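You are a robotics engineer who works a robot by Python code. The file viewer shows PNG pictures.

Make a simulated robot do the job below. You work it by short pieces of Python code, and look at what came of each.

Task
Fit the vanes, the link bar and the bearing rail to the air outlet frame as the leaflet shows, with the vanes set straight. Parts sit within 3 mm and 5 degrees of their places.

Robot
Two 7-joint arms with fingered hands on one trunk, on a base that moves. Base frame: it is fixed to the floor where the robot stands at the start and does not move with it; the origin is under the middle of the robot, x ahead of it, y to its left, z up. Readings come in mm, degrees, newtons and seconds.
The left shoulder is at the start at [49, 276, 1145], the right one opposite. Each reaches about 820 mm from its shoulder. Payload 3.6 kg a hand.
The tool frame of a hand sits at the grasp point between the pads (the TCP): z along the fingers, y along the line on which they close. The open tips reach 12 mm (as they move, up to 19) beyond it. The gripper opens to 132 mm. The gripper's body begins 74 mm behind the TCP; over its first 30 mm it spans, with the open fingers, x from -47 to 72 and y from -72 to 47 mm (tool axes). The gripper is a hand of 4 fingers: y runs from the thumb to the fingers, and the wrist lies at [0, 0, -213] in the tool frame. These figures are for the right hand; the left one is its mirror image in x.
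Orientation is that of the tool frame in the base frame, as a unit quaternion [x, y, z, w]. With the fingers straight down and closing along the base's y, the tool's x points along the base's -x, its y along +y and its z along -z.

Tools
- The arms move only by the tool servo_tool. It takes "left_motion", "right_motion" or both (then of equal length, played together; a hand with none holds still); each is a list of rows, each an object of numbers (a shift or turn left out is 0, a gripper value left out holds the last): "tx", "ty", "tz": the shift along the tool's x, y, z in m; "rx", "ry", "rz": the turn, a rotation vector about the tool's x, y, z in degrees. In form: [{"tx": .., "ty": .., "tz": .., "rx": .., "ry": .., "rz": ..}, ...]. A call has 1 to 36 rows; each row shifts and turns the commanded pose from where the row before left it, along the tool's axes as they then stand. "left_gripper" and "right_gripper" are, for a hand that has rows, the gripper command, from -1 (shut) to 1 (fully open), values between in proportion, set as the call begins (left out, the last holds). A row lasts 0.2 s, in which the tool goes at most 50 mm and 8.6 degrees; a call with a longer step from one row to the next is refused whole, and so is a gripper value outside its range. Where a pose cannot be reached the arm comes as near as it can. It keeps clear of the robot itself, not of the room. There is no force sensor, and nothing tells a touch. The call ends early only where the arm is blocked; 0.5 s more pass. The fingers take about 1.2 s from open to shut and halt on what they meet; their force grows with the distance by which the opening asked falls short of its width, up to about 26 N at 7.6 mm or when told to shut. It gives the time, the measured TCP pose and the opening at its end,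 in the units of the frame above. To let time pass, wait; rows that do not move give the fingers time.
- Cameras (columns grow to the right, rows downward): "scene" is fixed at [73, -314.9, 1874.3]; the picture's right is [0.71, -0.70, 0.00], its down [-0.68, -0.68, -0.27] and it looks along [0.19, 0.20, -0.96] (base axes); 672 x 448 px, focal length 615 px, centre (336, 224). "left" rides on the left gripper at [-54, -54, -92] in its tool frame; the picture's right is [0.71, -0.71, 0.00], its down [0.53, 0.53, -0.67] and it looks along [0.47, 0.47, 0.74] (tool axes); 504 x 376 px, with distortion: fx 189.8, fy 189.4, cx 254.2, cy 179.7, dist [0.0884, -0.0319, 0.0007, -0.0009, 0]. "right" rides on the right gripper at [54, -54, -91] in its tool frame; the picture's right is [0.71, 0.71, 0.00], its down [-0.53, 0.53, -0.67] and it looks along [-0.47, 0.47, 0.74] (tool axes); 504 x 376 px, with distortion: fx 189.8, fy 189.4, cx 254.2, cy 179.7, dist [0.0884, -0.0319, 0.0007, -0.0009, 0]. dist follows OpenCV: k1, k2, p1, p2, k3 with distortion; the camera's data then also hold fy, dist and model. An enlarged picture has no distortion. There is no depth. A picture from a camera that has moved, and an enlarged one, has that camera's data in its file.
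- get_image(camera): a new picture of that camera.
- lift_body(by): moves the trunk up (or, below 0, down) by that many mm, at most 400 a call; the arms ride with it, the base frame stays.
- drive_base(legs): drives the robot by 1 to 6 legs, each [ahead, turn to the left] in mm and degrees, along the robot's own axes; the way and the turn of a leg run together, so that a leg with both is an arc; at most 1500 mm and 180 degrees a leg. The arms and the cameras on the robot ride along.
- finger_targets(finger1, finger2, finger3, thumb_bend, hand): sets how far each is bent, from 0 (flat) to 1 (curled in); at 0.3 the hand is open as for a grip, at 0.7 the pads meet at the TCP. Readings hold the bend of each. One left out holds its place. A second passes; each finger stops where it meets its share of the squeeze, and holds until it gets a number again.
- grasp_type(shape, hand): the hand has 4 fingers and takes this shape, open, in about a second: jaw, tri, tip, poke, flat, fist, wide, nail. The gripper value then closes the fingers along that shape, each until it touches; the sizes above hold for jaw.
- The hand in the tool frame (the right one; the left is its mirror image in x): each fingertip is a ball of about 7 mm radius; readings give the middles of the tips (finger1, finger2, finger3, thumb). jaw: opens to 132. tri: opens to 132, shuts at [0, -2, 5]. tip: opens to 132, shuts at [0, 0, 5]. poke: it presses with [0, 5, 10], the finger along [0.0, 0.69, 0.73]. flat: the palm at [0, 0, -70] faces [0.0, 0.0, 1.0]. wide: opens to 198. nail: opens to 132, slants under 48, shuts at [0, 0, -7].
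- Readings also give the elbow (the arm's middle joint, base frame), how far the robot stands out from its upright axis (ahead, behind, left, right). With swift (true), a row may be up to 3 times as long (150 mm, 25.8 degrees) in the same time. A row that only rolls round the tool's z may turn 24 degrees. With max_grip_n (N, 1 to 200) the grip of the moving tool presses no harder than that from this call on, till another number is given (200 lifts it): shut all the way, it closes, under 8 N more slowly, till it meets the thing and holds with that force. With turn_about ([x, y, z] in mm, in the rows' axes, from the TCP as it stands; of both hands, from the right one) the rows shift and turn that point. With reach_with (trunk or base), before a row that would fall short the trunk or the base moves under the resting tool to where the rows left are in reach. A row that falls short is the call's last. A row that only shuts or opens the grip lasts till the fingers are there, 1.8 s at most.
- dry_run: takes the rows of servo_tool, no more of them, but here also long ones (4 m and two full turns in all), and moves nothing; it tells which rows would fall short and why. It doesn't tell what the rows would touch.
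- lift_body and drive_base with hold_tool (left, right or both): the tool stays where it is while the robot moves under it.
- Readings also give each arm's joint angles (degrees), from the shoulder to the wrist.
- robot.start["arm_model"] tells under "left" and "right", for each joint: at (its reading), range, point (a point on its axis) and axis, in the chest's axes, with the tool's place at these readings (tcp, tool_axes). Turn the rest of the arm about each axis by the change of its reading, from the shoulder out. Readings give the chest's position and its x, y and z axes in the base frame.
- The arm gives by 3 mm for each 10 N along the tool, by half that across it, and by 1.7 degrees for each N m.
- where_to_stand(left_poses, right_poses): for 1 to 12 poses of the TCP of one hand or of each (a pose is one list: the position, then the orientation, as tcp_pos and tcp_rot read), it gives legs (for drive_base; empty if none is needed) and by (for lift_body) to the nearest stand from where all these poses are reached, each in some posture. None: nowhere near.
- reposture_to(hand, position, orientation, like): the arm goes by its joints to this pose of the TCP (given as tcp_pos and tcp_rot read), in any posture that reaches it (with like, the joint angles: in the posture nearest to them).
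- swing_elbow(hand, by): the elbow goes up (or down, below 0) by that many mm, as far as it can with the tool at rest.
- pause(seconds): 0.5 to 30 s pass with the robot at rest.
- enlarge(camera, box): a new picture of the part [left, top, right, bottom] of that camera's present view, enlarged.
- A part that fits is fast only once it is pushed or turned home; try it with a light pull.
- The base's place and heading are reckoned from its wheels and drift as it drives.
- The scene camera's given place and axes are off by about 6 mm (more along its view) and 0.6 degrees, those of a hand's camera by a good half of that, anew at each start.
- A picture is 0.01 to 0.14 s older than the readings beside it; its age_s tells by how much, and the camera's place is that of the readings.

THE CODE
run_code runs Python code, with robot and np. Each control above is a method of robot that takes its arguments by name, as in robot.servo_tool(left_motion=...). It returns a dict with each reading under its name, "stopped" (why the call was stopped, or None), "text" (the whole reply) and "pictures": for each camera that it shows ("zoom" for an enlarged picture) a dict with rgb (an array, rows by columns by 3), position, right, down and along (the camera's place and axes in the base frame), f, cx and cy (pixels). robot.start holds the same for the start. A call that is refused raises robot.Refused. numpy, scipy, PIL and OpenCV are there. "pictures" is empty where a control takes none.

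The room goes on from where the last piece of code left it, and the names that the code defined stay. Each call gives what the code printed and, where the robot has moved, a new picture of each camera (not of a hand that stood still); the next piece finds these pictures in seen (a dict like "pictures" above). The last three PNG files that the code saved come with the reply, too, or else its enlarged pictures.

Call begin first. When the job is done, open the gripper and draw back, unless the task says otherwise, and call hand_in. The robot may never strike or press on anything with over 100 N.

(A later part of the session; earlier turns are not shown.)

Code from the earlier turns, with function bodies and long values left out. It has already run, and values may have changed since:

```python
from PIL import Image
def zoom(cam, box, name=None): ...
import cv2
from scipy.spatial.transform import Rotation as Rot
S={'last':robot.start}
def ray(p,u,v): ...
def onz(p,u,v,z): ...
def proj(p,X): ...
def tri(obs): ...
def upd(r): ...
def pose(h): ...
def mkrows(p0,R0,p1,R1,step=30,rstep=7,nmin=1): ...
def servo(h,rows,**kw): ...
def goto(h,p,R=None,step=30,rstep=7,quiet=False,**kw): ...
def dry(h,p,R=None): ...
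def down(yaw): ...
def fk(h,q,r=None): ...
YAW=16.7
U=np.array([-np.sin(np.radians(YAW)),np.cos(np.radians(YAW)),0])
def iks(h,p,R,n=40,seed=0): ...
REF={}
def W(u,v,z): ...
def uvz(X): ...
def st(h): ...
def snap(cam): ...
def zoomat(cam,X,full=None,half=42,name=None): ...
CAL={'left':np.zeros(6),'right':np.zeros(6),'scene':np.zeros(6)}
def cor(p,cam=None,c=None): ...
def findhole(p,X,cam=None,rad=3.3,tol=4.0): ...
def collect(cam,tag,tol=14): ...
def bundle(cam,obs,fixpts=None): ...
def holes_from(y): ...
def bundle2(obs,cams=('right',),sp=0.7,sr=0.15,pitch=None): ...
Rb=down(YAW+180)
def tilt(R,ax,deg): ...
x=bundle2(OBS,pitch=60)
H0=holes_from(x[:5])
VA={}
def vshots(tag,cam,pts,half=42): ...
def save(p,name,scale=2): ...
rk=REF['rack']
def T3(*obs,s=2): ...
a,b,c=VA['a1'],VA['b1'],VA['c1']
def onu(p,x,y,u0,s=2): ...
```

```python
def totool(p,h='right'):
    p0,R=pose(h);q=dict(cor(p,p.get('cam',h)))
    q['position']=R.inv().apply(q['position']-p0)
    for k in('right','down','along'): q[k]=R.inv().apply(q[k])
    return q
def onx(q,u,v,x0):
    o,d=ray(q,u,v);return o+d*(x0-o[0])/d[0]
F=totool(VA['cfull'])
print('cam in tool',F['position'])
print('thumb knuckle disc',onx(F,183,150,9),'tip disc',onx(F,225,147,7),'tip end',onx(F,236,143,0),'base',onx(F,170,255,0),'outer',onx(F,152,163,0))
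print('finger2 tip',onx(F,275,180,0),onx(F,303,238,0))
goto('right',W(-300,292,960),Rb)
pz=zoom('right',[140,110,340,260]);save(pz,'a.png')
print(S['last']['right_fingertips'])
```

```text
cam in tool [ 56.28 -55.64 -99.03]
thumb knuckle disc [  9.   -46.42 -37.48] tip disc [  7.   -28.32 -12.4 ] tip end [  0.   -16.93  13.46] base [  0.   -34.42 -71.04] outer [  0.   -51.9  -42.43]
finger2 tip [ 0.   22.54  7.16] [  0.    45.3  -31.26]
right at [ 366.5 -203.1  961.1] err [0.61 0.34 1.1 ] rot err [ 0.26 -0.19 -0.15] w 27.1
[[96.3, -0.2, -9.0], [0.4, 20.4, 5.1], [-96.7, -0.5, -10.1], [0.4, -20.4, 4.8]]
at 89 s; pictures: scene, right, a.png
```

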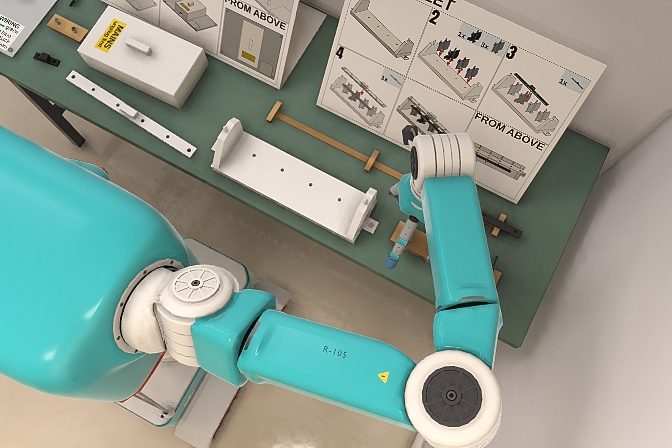

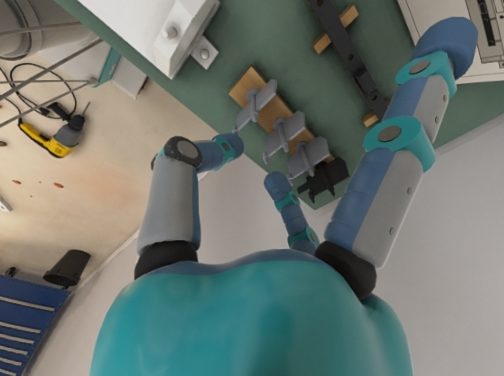

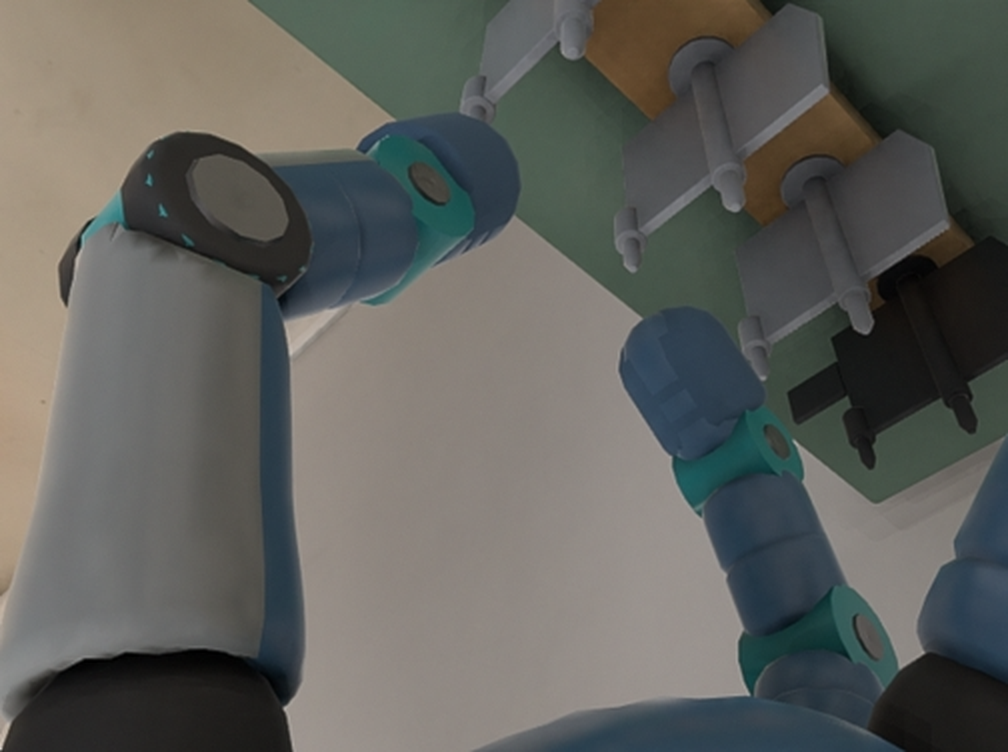

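```python
goto('right',W(-80,292,930),Rb)
def campos_from_holes(idx=(1,2,3)):
    full=snap('right');out=[]
    for i in idx:
        z=zoomat('right',H0[i],full);f=findhole(z,H0[i],tol=6)
        if f: out.append(uvz(onz(cor(z),f[0],f[1],H0[i][2])-H0[i])[:2])
    return np.array(out)
def rel(h,du=0,dv=0,dz=0,n=1,**kw):
    p0,R=pose(h);t=R.inv().apply(W(du,dv,dz))/1000/n
    return servo(h,[dict(tx=float(t[0]),ty=float(t[1]),tz=float(t[2]))]*n,**kw)
for d in [(0,0,0),(0,0,0),(1,0,0),(1,0,0),(0,1,0),(0,1,0),(-1,-1,0),(-1,-1,0),(0,0,-5),(0,0,-5),(0,0,-5),(0,0,15)]:
    r=rel('right',*d); p,R=pose('right')
    print(d,uvz(p),np.degrees((R*Rb.inv()).as_rotvec()),'seen-off',campos_from_holes((2,)).ravel(),r['chest position'],r['clock'])
Image.fromarray(snap('right')['rgb']).save('a.png')
```

```text
right at [301.6   6.4 931.5] err [-1.07 -0.88  1.5 ] rot err [-0.26  0.19 -0.15] w 27.1
(0, 0, 0) [-80.73 290.66 931.7 ] [-0.15  0.21 -0.15] seen-off [-0.49  0.38] [-94.3, 122.2, 1123.9] 91.3
(0, 0, 0) [-80.85 290.73 931.6 ] [-0.15  0.21 -0.15] seen-off [-0.51  0.35] [-94.2, 122.1, 1123.9] 91.6
(1, 0, 0) [-80.56 291.13 930.6 ] [-0.15  0.21 -0.15] seen-off [-1.03  0.21] [-94.2, 122.2, 1123.9] 92.0
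(1, 0, 0) [-78.79 289.78 930.6 ] [-0.15  0.21 -0.15] seen-off [-0.67  0.49] [-94.2, 122.2, 1123.9] 92.5
(0, 1, 0) [-77.34 291.89 930.5 ] [-0.15  0.21 -0.15] seen-off [ 0.23 -0.45] [-94.2, 122.2, 1123.9] 92.9
(0, 1, 0) [-77.65 292.21 929.7 ] [-0.15  0.21 -0.15] seen-off [-0.23 -0.22] [-94.2, 122.1, 1123.9] 93.4
(-1, -1, 0) [-78.52 291.64 929.1 ] [-0.15  0.21 -0.02] seen-off [ 1.03 -0.12] [-94.3, 122.1, 1123.9] 94.0
(-1, -1, 0) [-80.26 290.49 929.5 ] [-0.15  0.21 -0.15] seen-off [0.09 0.14] [-94.3, 122.1, 1123.9] 94.5
(0, 0, -5) [-81.18 290.42 924.3 ] [-0.15  0.21 -0.15] seen-off [0.16 0.32] [-94.2, 122.0, 1123.9] 95.0
(0, 0, -5) [-80.83 290.32 919.6 ] [-0.15  0.21 -0.15] seen-off [ 0.05 -0.06] [-94.2, 122.1, 1123.9] 95.6
(0, 0, -5) [-79.15 290.61 915.5 ] [-0.15  0.21 -0.15] seen-off [-0.55 -0.39] [-94.1, 122.1, 1123.9] 96.0
(0, 0, 15) [-79.75 290.54 928.9 ] [-0.03  0.23 -0.15] seen-off [-1.04  0.34] [-94.2, 122.1, 1123.9] 96.7
at 97 s; pictures: scene, right, a.png
```

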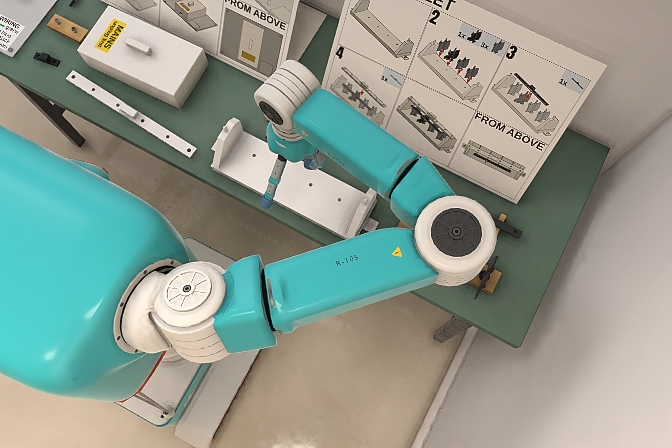

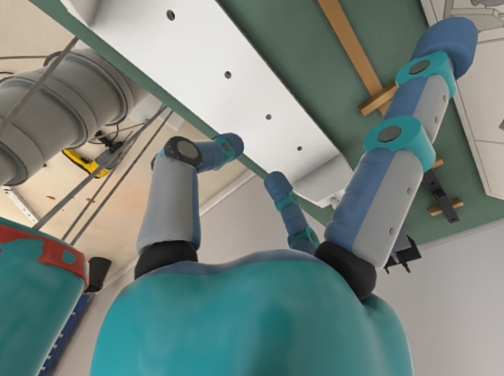

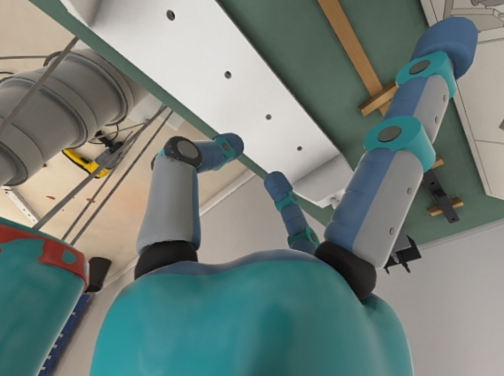

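```python
CMD={}
def sync(h): CMD[h]=pose(h)
def go(h,p=None,R=None,d=None,step=25,rstep=6,nmin=1,blend=0.3,quiet=False,**kw):
    if h not in CMD: sync(h)
    p0,R0=CMD[h]
    if d is not None: p=p0+W(*d)
    if p is None: p=p0
    if R is None: R=R0
    r=servo(h,mkrows(p0,R0,p,R,step,rstep,nmin),**kw)
    p1,R1=pose(h); e=p1-p; er=(R1*R.inv()).as_rotvec()
    if r.get('stopped') or np.linalg.norm(e)>6: CMD[h]=(p1,R1); print('RESYNC')
    else: CMD[h]=(np.array(p)+blend*e,Rot.from_rotvec(er*blend)*R)
    if not quiet: print(h,'cmd',uvz(p),'meas-cmd',uvz(e),'rot',uvz(np.degrees(er)),'w',r[h+'_gripper_width'])
    return r
def tips(h='right'): print(S['last'][h+'_fingertips'],S['last'][h+'_gripper_width'])
CMD['right']=(W(-79.8,290.5,929.6),pose('right')[1])
go('right',W(-80,290,950),Rb,g=-0.7)
go('right',W(-299.3,277.7,950),Rb)
go('right',W(-299.3,277.7,900),Rb); tips(); st('right')
vshots('d','right',{1:W(-299.3,285,860)},half=55)
def mark(p,pts,name,scale=2,cam=None):
    im=cv2.resize(p['rgb'],None,fx=scale,fy=scale,interpolation=cv2.INTER_CUBIC).copy()
    for uv in proj(cor(p,cam),np.array(pts)):
        cv2.drawMarker(im,(int(round(uv[0]*scale)),int(round(uv[1]*scale))),(255,0,0),cv2.MARKER_CROSS,14,1)
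    Image.fromarray(im).save(name)
def vanepts(u,v): return [W(u,v,882.6),W(u,v,870.6),W(u,v,816.5),W(u,v-29.5,875.5),W(u,v-29.5,864.2)]
mark(VA['d1'],vanepts(-299.3,292.2),'a.png')
```

```text
right cmd [-80. 290. 950.] meas-cmd [-0.76 -0.29 -0.5 ] rot [ 0.24 -0.08  0.55] w 21.2
right cmd [-299.3  277.7  950. ] meas-cmd [ 0.05 -0.6   0.6 ] rot [-0.11 -0.02  0.21] w 19.7
right cmd [-299.3  277.7  900. ] meas-cmd [0.23 0.18 0.1 ] rot [-0.11 -0.02  0.21] w 19.7
[[92.8, 0.4, -6.7], [-0.4, 15.7, 5.2], [-92.9, 1.1, -5.4], [0.4, -16.9, 4.3]] 19.7
right uvz [-299.07  277.88  900.1 ] q [56.8, 104.6, -67.7, 124.3, -84.3, 70.0, -54.6] elbow uvz [-435.91   38.36 1209.9 ] chest z 1123.9
at 101 s; pictures: scene, right, a.png
```

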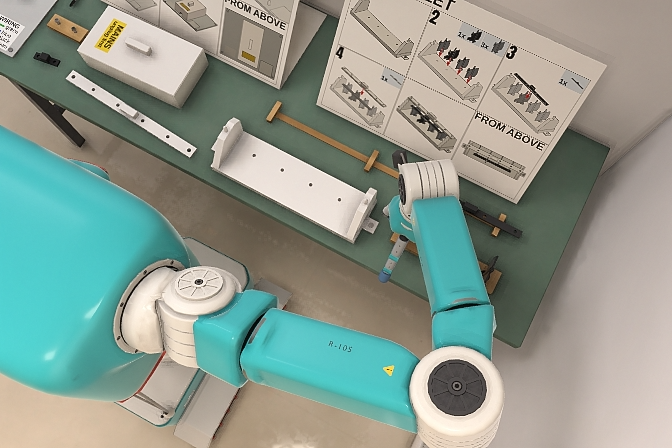

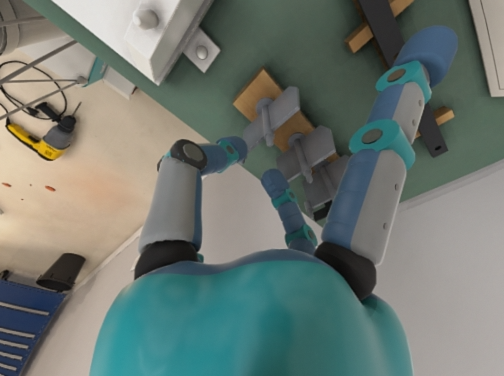

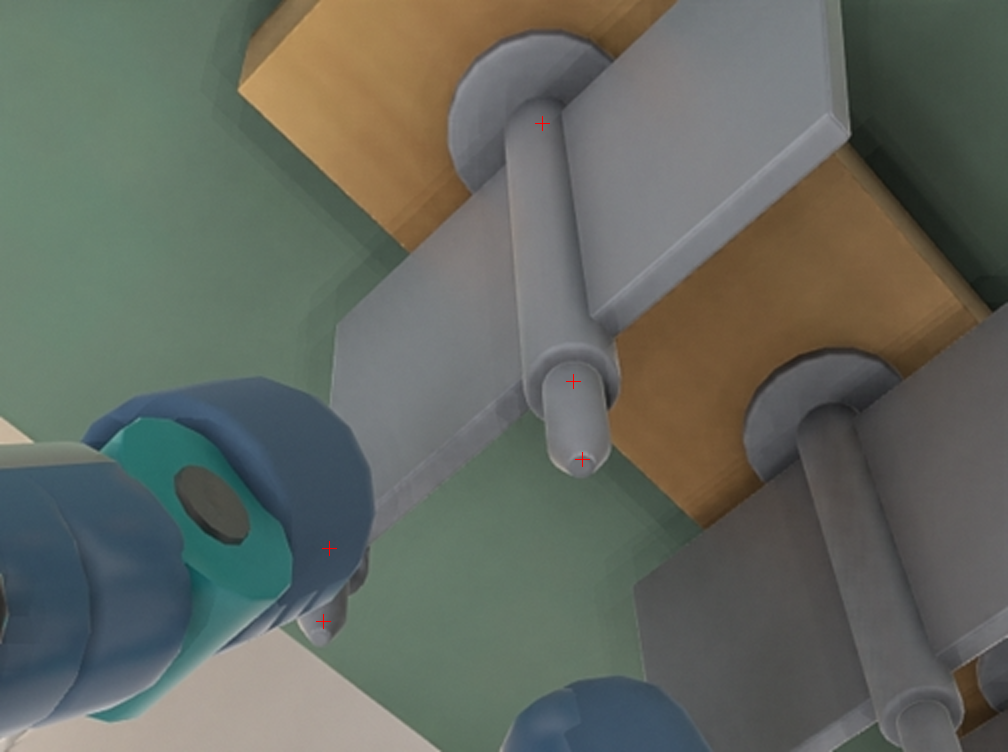

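```python
d=VA['d1']
print('crank tip',T3((a,241,531),(c,462,266),(d,320,638)))
print('axis tip',T3((a,526,568),(b,474,525),(c,586,577),(d,581,466)))
go('right',W(-299.3,277.7,875),Rb,step=10)
vshots('e','right',{1:W(-299.3,285,860)},half=60); save(VA['e1'],'a.png')
go('right',W(-299.3,277.7,859),Rb,step=8)
vshots('f','right',{1:W(-299.3,285,855)},half=65); mark(VA['f1'],vanepts(-299.3,292.2),'b.png'); tips()
```

```text
crank tip (array([-299.61,  262.47,  876.55]), [0.93, 0.86, 0.6])
axis tip (array([-299.3 ,  292.11,  882.78]), [1.01, 0.51, 0.96, 0.4])
right cmd [-299.3  277.7  875. ] meas-cmd [-0.33 -0.72 -0.3 ] rot [-0.11 -0.02  0.21] w 19.7
right cmd [-299.3  277.7  859. ] meas-cmd [-0.35 -0.31 -0.9 ] rot [-0.11 -0.02  0.21] w 19.7
[[92.8, 0.4, -6.7], [-0.4, 15.7, 5.2], [-92.9, 1.1, -5.4], [0.4, -16.9, 4.3]] 19.7
at 103 s; pictures: scene, right, a.png, b.png
```

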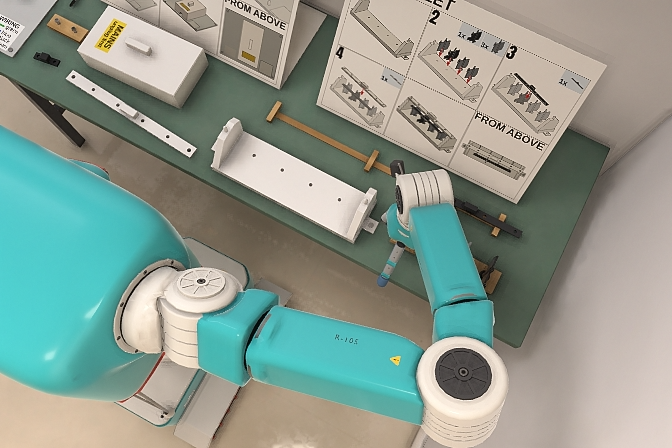

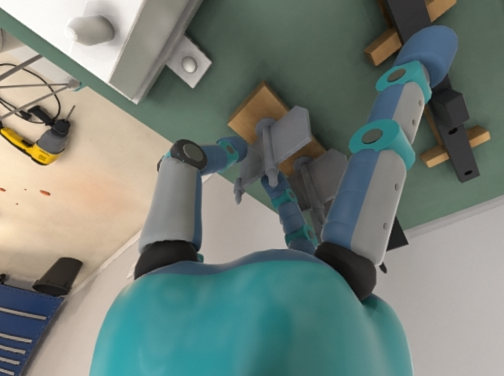

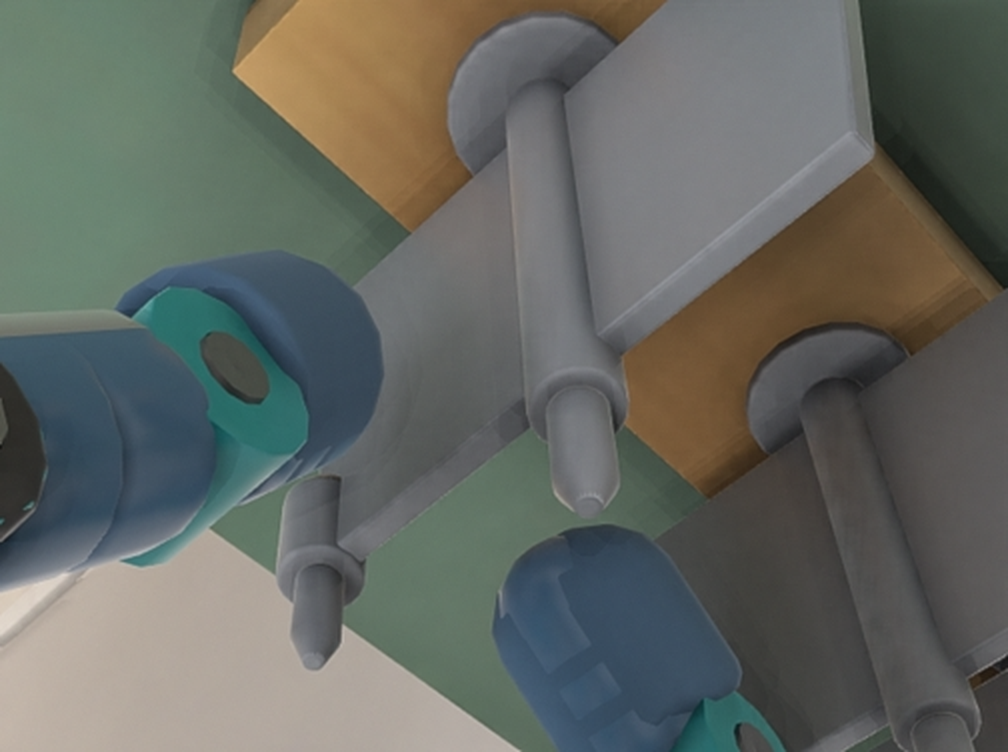

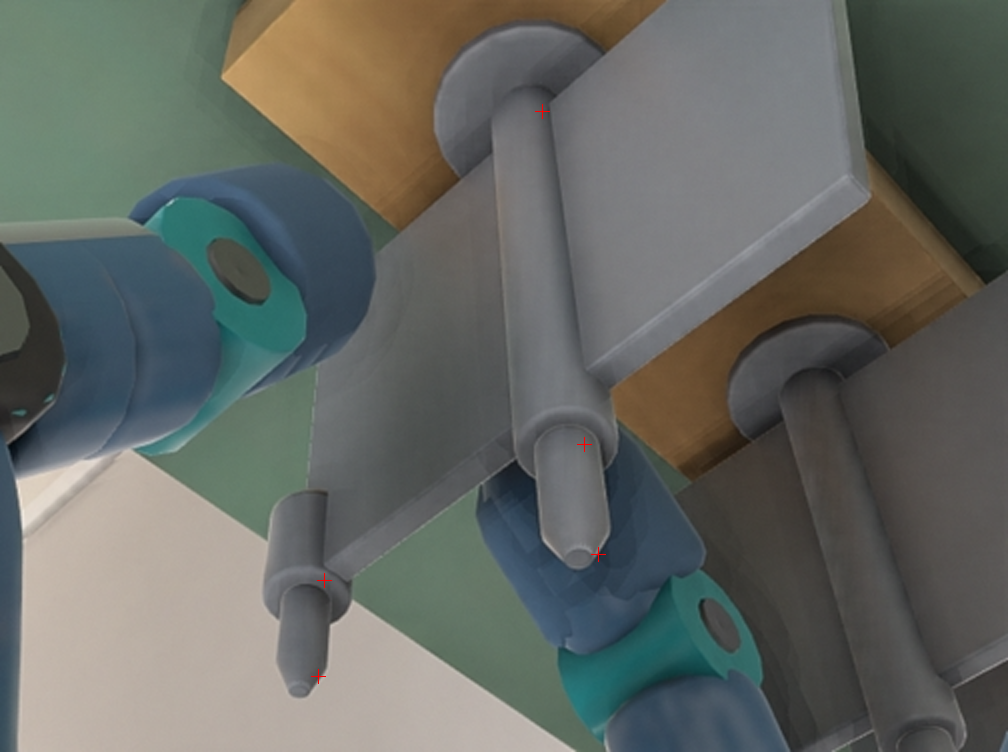

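```python
CT=[]
def logct():
    r=robot.get_image(camera='right');p=r['pictures']['right'];p0,R=pose('right')
    CT.append(np.r_[R.inv().apply(p['position']-p0),R.inv().apply(p['right']),R.inv().apply(p['down']),R.inv().apply(p['along'])])
logct();print(CT[-1].round(4).tolist())
BOX=[200,95,330,192]
def hz(name=None,box=None):
    p=zoom('right',box or BOX);p['cam']='right'
    if name: save(p,name)
    return p
g0=hz('a.png')
go('right',d=(0,0,0),nmin=4,g=-1,max_grip_n=12); tips()
g1=hz('b.png')
```

```text
[54.0427, -56.1354, -90.8098, 0.7066, 0.7076, -0.0015, -0.5267, 0.5246, -0.6689, -0.4725, 0.4735, 0.7433]
right cmd [-299.41  277.61  858.73] meas-cmd [-0.64 -0.65 -0.33] rot [-0.08 -0.01  0.15] w 0.5
[[81.7, 0.2, 1.0], [0.6, 5.5, 5.4], [-85.1, 0.0, -0.1], [0.3, -6.2, 4.1]] 0.5
at 105 s; pictures: scene, right, a.png, b.png
```

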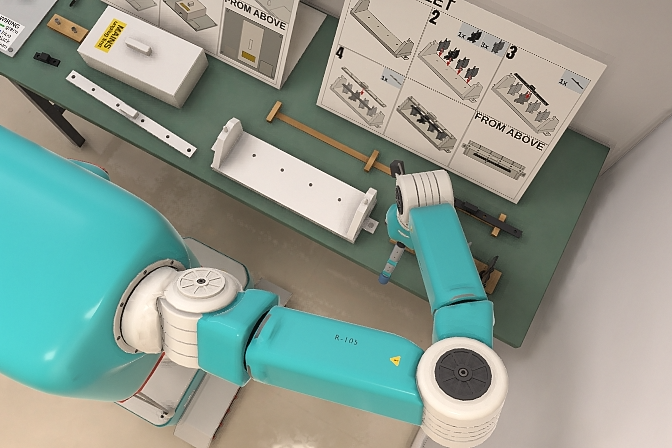

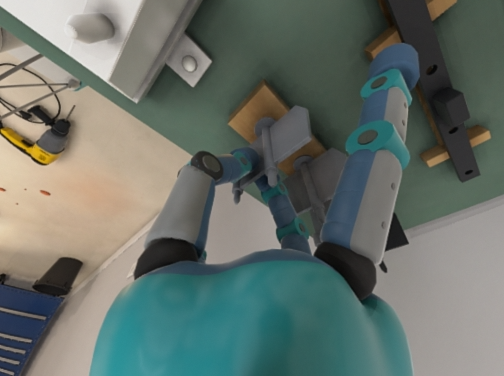

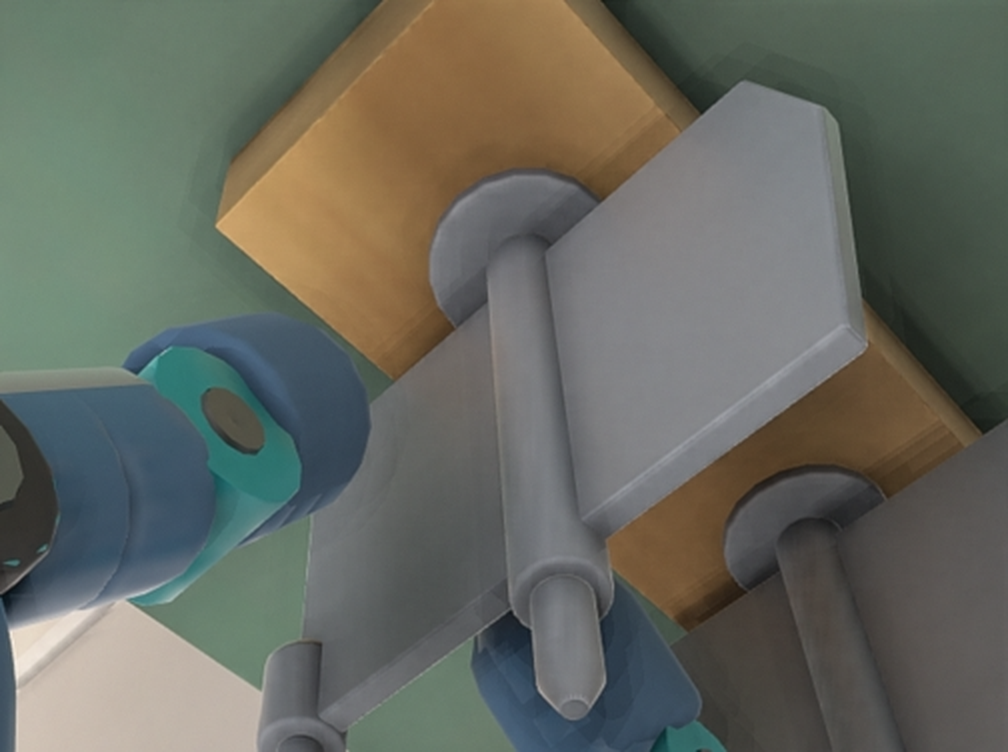

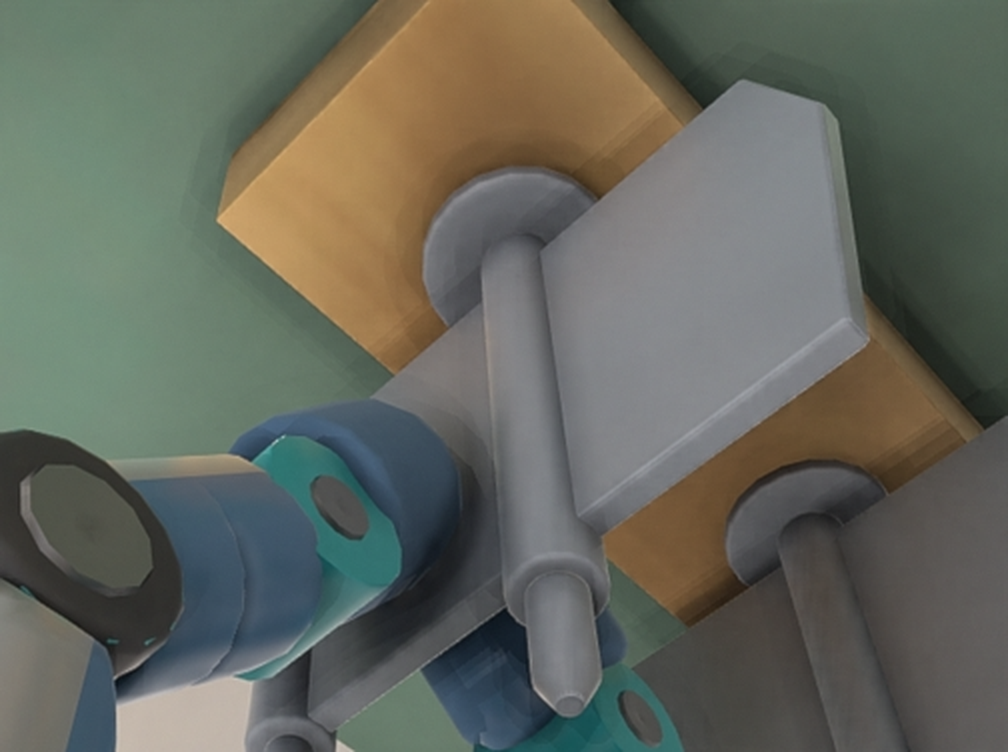

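```python
BOX=[195,100,345,212]
g1=hz()
go('right',d=(0,0,8),step=3); g2=hz('a.png'); logct()
go('right',d=(0,0,22),step=6); g3=hz('b.png'); logct(); tips()
```

```text
right cmd [-299.6   277.41  866.63] meas-cmd [0.46 0.34 0.17] rot [-0.06 -0.01  0.1 ] w 0.5
right cmd [-299.46  277.52  888.68] meas-cmd [1.08 1.2  0.72] rot [-0.04 -0.01  0.07] w 0.5
[[75.9, 0.0, 3.4], [0.6, 5.5, 5.4], [-81.5, 0.4, 2.2], [0.3, -6.2, 4.1]] 0.5
at 107 s; pictures: scene, right, a.png, b.png
```

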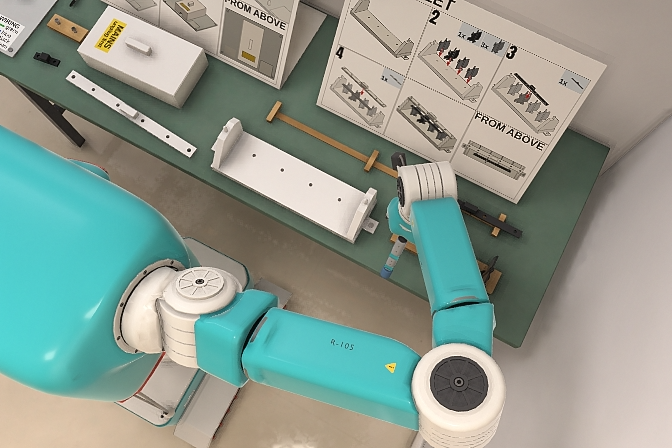

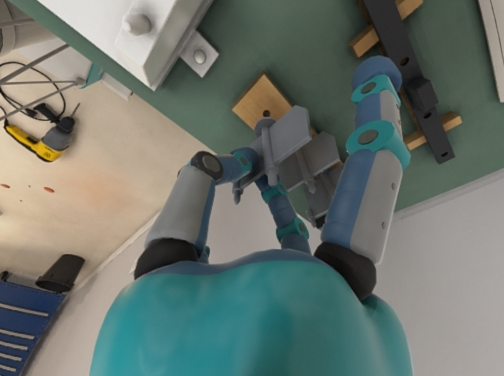

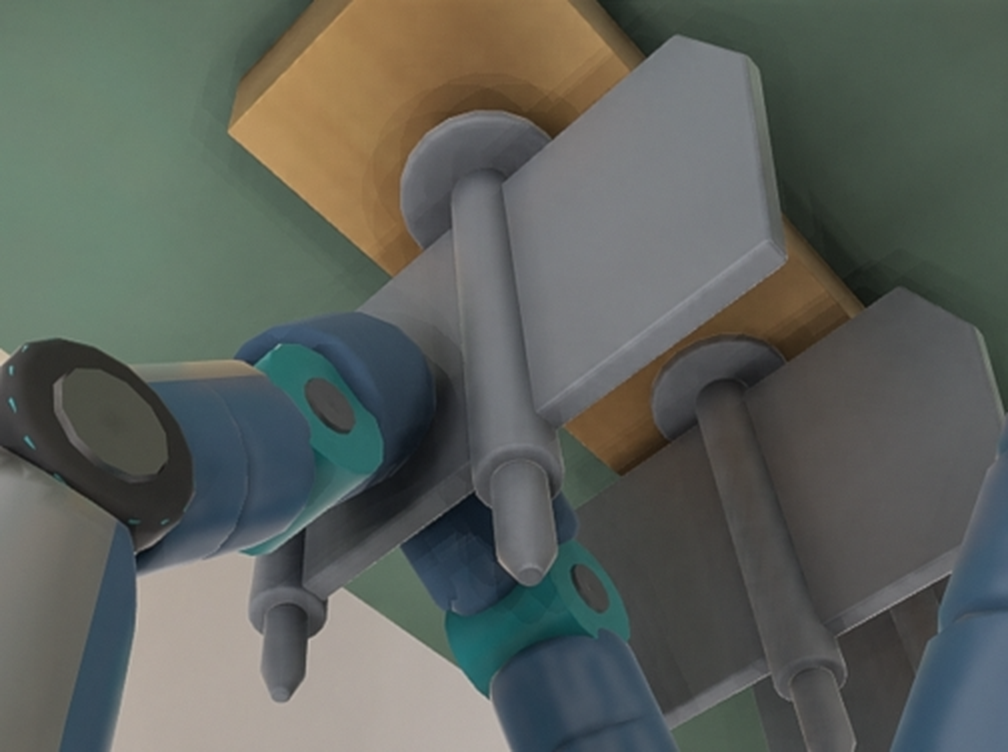

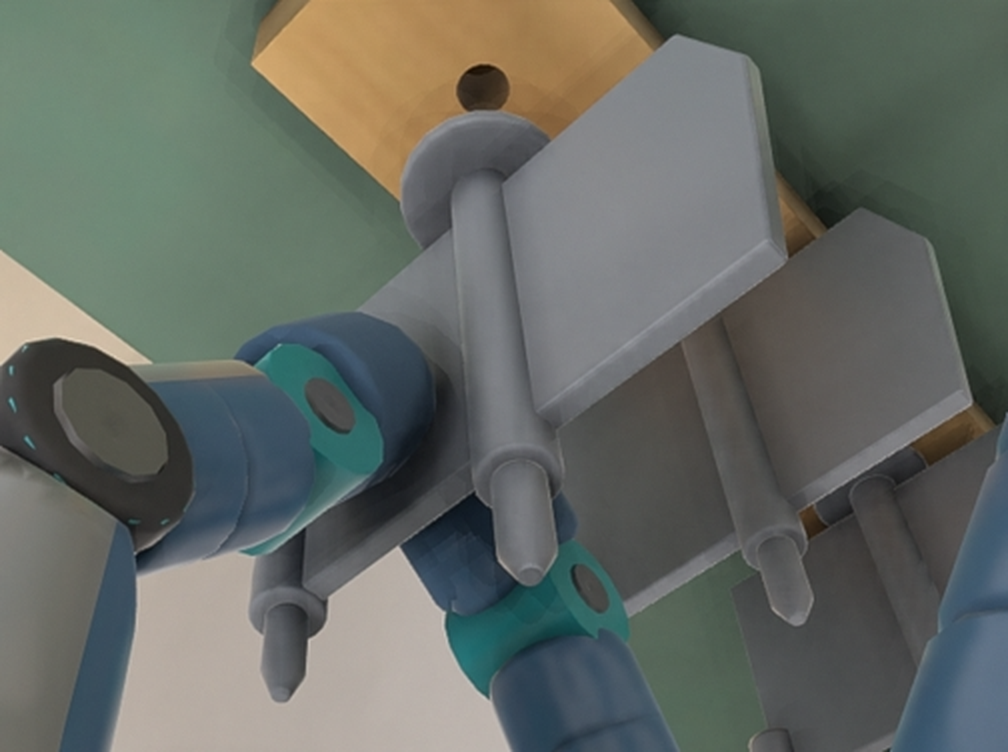

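```python
ct=np.mean(CT,0); print(np.array(CT).round(3))
def intool(p,cam='right'):
    q=dict(p);q['position']=ct[:3];q['right']=ct[3:6];q['down']=ct[6:9];q['along']=ct[9:12]
    return cor(q,cam)
def onplane(q,u,v,ax,val,s=2):
    o,d=ray(q,u/s,v/s);return o+d*(val-o[ax])/d[ax]
q=intool(g3)
for n,uv in dict(tip=(531,575),sh=(517,478),crank=(281,694),csh=(288,611),collar=(481,189)).items(): print(n,onplane(q,*uv,1,-0.35))
for zz in (72,73,74,75): print('hole',zz,onplane(q,483,88,2,zz))
print(uvz(onz(cor(g3),483/2,88/2,815)),uvz(pose('right')[0]))
go('right',W(-299.4,277.6,965),Rb)
go('right',W(-159.9,278.2,965),Rb)
go('right',W(-159.9,278.2,915),Rb)
go('right',W(-159.9,278.2,889),Rb,step=10); logct(); tips(); st('right')
g4=hz('a.png')
```

```text
[[ 54.04 -56.13 -90.81   0.71   0.71  -0.    -0.53   0.53  -0.67  -0.47   0.47   0.74]
 [ 54.94 -53.25 -90.21   0.71   0.71   0.    -0.53   0.53  -0.67  -0.47   0.47   0.74]
 [ 54.29 -55.23 -90.31   0.71   0.71  -0.    -0.53   0.53  -0.67  -0.47   0.47   0.74]]
tip [ 14.34  -0.35 -24.21]
sh [ 13.94  -0.35 -11.63]
crank [-16.52  -0.35 -17.79]
csh [-16.65  -0.35  -6.6 ]
collar [13.02 -0.35 43.82]
hole 72 [14.52  0.27 72.  ]
hole 73 [14.27  0.62 73.  ]
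hole 74 [14.02  0.96 74.  ]
hole 75 [13.77  1.3  75.  ]
[-299.06  292.68  815.  ] [-298.38  278.71  889.4 ]
right cmd [-299.4  277.6  965. ] meas-cmd [0.15 1.58 1.1 ] rot [-0.02  0.11 -0.26] w 0.5
right cmd [-159.9  278.2  965. ] meas-cmd [-0.04  0.18 -0.8 ] rot [ 0.11  0.02 -0.26] w 0.5
right cmd [-159.9  278.2  915. ] meas-cmd [ 2.    0.69 -0.5 ] rot [ 0.11  0.02 -0.37] w 0.5
right cmd [-159.9  278.2  889. ] meas-cmd [ 0.24 -0.05 -1.  ] rot [ 0.13 -0.1   0.1 ] w 0.5
[[75.9, 0.0, 3.4], [0.6, 5.5, 5.4], [-81.5, 0.4, 2.2], [0.3, -6.2, 4.1]] 0.5
right uvz [-159.66  278.15  888.  ] q [63.9, 83.0, -67.9, 133.3, -93.6, 79.3, -23.7] elbow uvz [-406.51  137.69 1157.8 ] chest z 1126.4
at 111 s; pictures: scene, right, a.png
```

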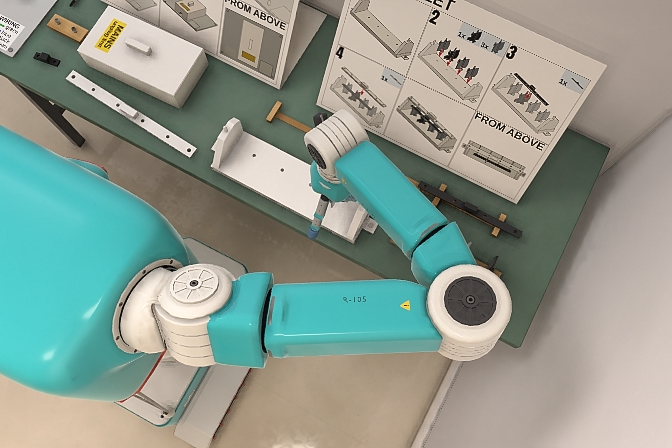

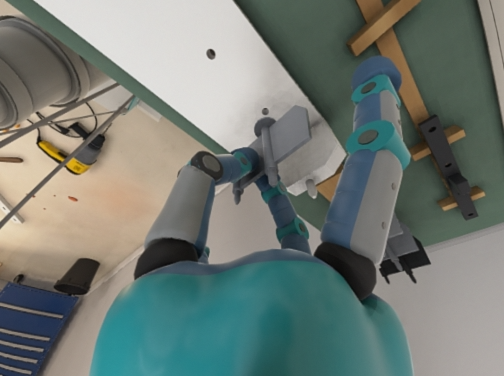

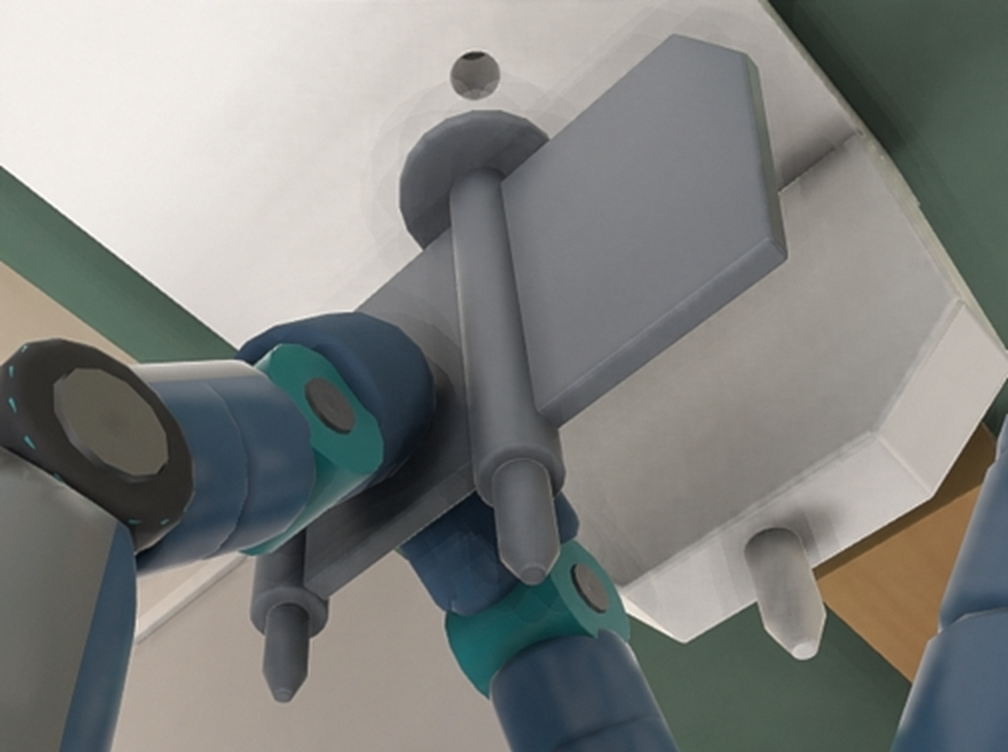

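```python
ct[:3]=[54,-54,-91]
def findhole_uv(p,uv,rp,R=None):
    g=cv2.GaussianBlur(p['rgb'].astype(np.float32).mean(2),(0,0),0.7)
    return g
def holes_in_tool(idx,cam='right'):
    """direction-only fit: TCP position such that seen holes match the map (orientation from command)"""
    full=snap(cam);obs=[]
    for i in idx:
        u,v=proj(cor(full,cam),H0[i])[0]
        if not(10<u<494 and 10<v<366): continue
        z=zoomat(cam,H0[i],full);f=findhole(z,H0[i],tol=4)
        if f: obs.append((i,z,f[0],f[1]))
    R=pose(cam)[1];A=np.zeros((3,3));b=np.zeros(3)
    for i,z,u,v in obs:
        o,d=ray(intool(z),u,v);o=R.apply(o);d=R.apply(d);M=np.eye(3)-np.outer(d,d);A+=M;b+=M@(H0[i]-o)
    w=0.15;A[2,2]+=w;b[2]+=w*CMD[cam][0][2]
    p=np.linalg.solve(A,b)
    return p,[o[0] for o in obs]
p,ids=holes_in_tool([1,2,3]);print(uvz(p),ids,uvz(CMD['right'][0]))
q=intool(g4)
VP={n:onplane(q,*uv,1,-0.35) for n,uv in dict(tip=(535,575),crank=(283,694),collar=(479,188)).items()};print(VP)
ax=(VP['collar']-VP['tip']);ax/=np.linalg.norm(ax);pin=VP['collar']+ax*10
print('pin in tool',pin,'pin world',uvz(p+pose('right')[1].apply(pin)),'hole',uvz(H0[3]))
print('hole in tool',onplane(q,475,75,2,p[2]-815.1))
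Image.fromarray(g4['rgb']).save('a.png')
```

```text
[-160.02  278.87  888.32] [2, 3] [-159.83  278.19  888.7 ]
{'tip': array([ 14.95,  -0.35, -26.18]), 'crank': array([-15.53,  -0.35, -19.76]), 'collar': array([12.98, -0.35, 41.76])}
pin in tool [12.69 -0.35 51.75] pin world [-159.74  291.45  836.54] hole [-159.66  292.88  815.11]
hole in tool [14.11 -0.36 73.22]
at 111 s; pictures: a.png
```

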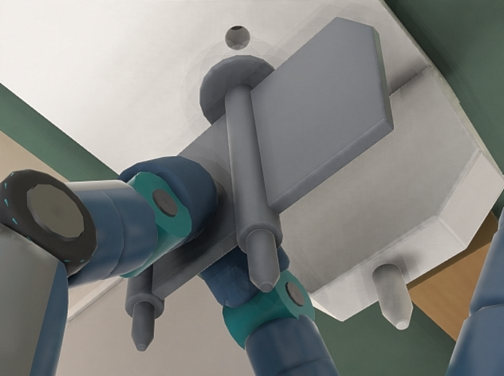

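```python
R1=tilt(Rb,[0,1,0],1.6)
go('right',R=R1,d=(0,0,-3),blend=0)
g5=hz()
go('right',d=(0,0,-17),step=5,blend=0); g6=hz('a.png')
go('right',d=(0,0,-6),step=2,blend=0); g7=hz('b.png')
```

```text
right cmd [-159.83  278.19  885.7 ] meas-cmd [-0.58  0.37  0.  ] rot [-0.12 -0.14  0.32] w 0.1
right cmd [-159.83  278.19  868.7 ] meas-cmd [-1.99  0.88 -0.5 ] rot [-0.12 -0.14  0.21] w 0.1
right cmd [-159.83  278.19  862.7 ] meas-cmd [ 0.63  0.52 -0.9 ] rot [ 0.01 -0.24  0.21] w 0.1
at 114 s; pictures: scene, right, a.png, b.png
```

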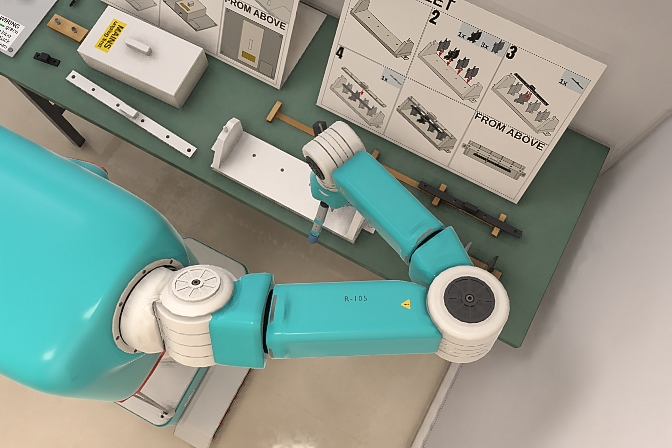

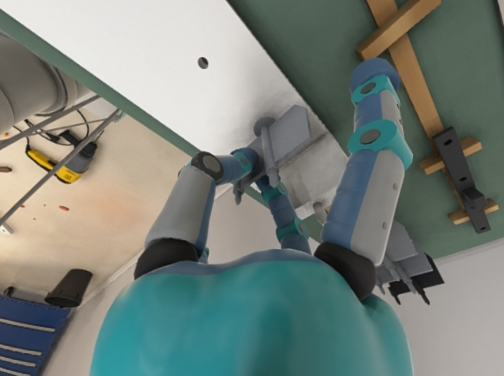

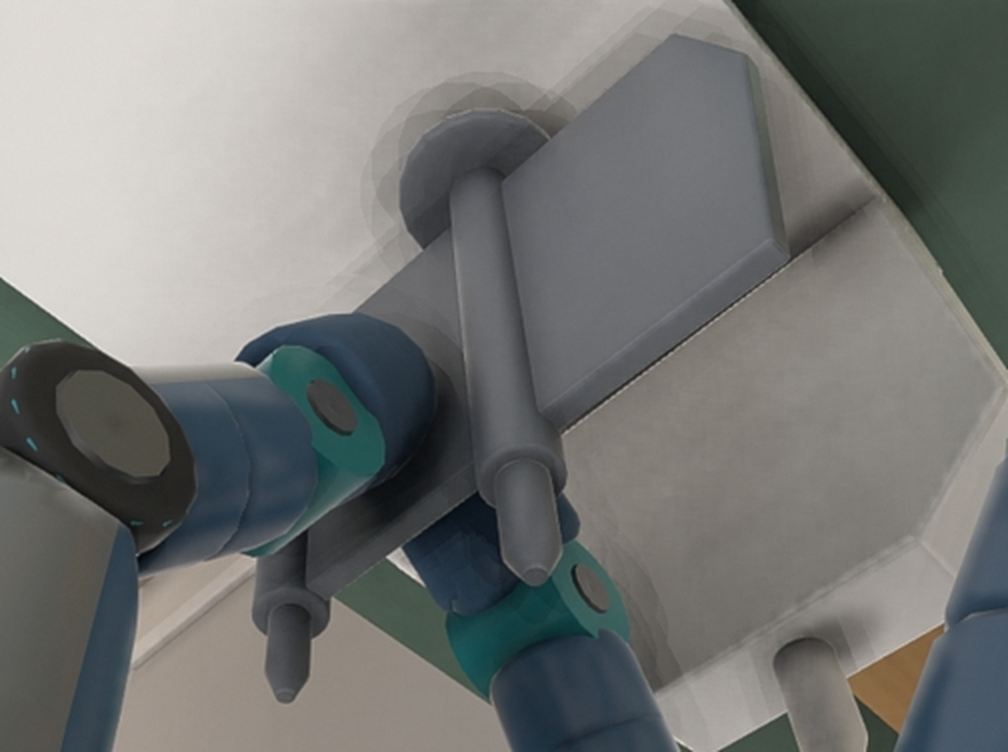

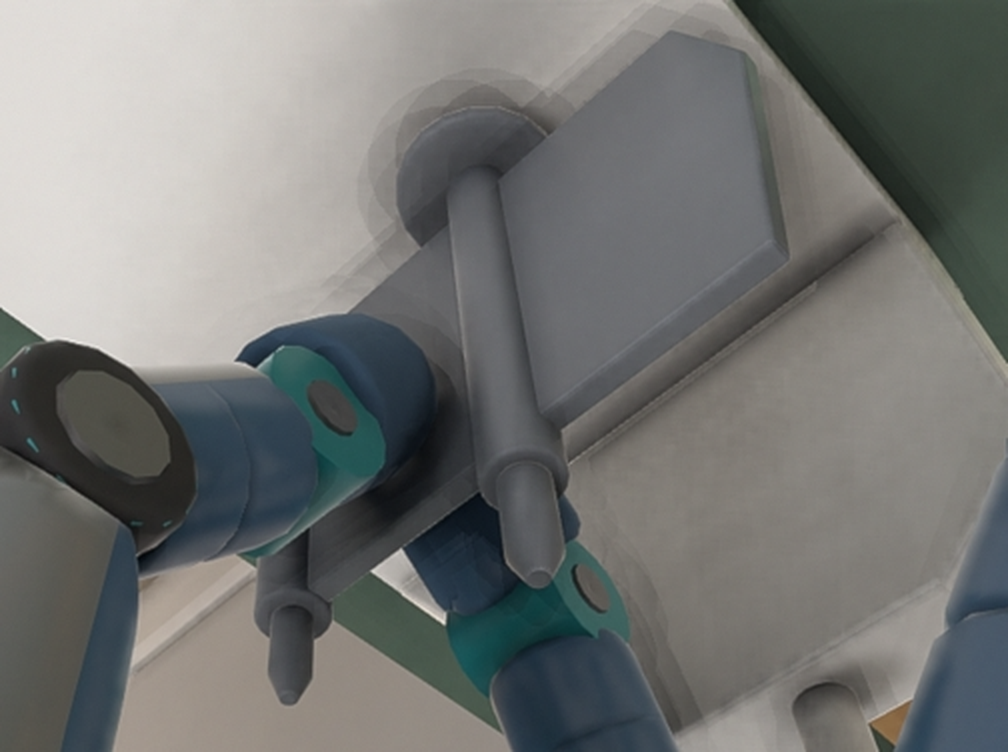

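```python
go('right',d=(0,0,-2.5),step=2,blend=0); g8=hz('a.png'); logct()
go('right',d=(0,0,-2),step=2,blend=0); g9=hz('b.png'); logct()
p,ids=holes_in_tool([1,2]);print(uvz(p),ids)
```

```text
right cmd [-159.83  278.19  860.2 ] meas-cmd [-3.55  0.52 -0.4 ] rot [-0.12 -0.14  0.21] w 0.1
right cmd [-159.83  278.19  858.2 ] meas-cmd [-0.96  0.57  0.5 ] rot [-0.12 -0.14  0.21] w 0.1
[-160.71  278.29  858.2 ] [2]
at 115 s; pictures: scene, right, a.png, b.png
```

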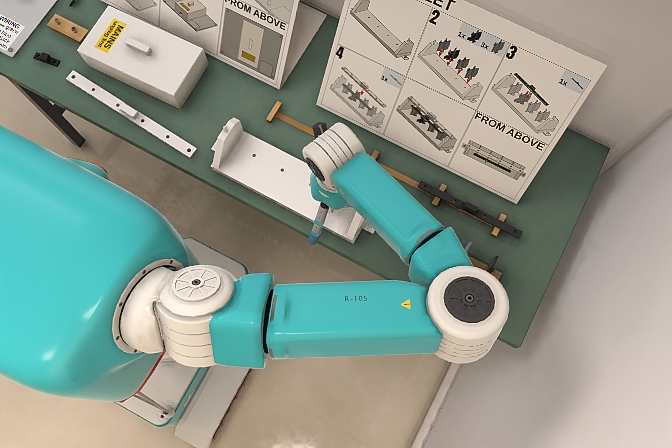

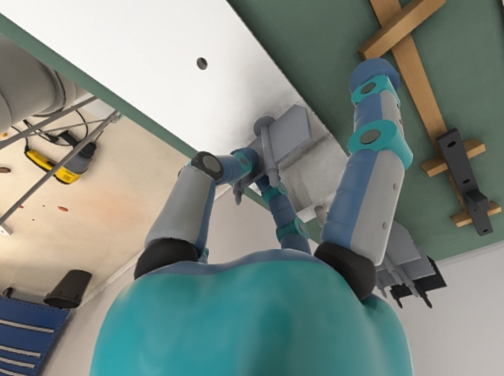

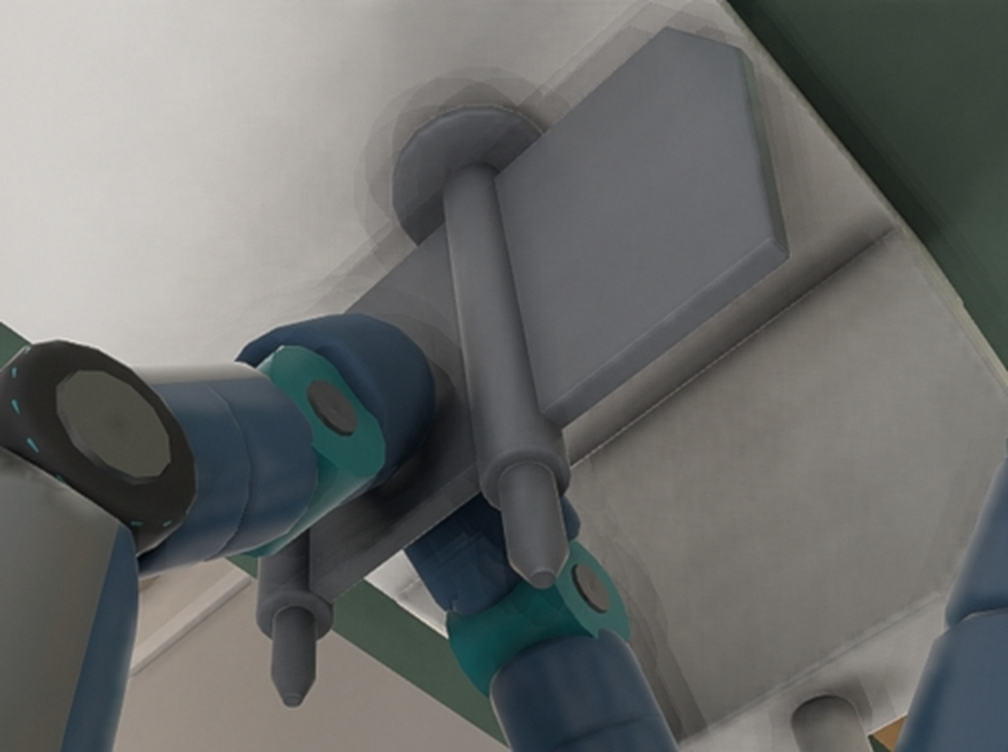

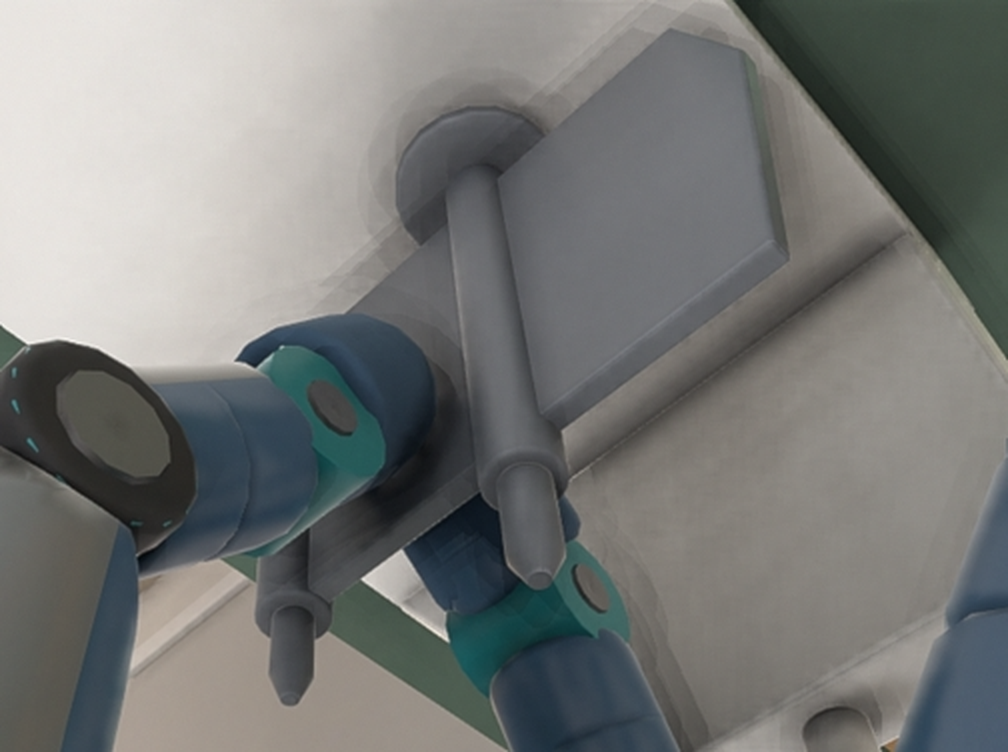

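```python
go('right',d=(0.5,0,-1),step=2,blend=0); g8=hz('a.png')
go('right',d=(0,0,0),nmin=4,g=-0.7,blend=0); tips(); g9=hz('b.png')
```

```text
right cmd [-159.33  278.19  857.2 ] meas-cmd [-2.4   1.64 -0.6 ] rot [-0.12 -0.14  0.21] w 0.1
right cmd [-159.33  278.19  857.2 ] meas-cmd [-2.4   1.64 -0.9 ] rot [-0.12 -0.14  0.21] w 20.6
[[94.8, 0.3, -7.3], [0.0, 16.0, 5.5], [-96.1, 0.6, -11.1], [-0.5, -15.9, 4.9]] 20.6
at 118 s; pictures: scene, right, a.png, b.png
```

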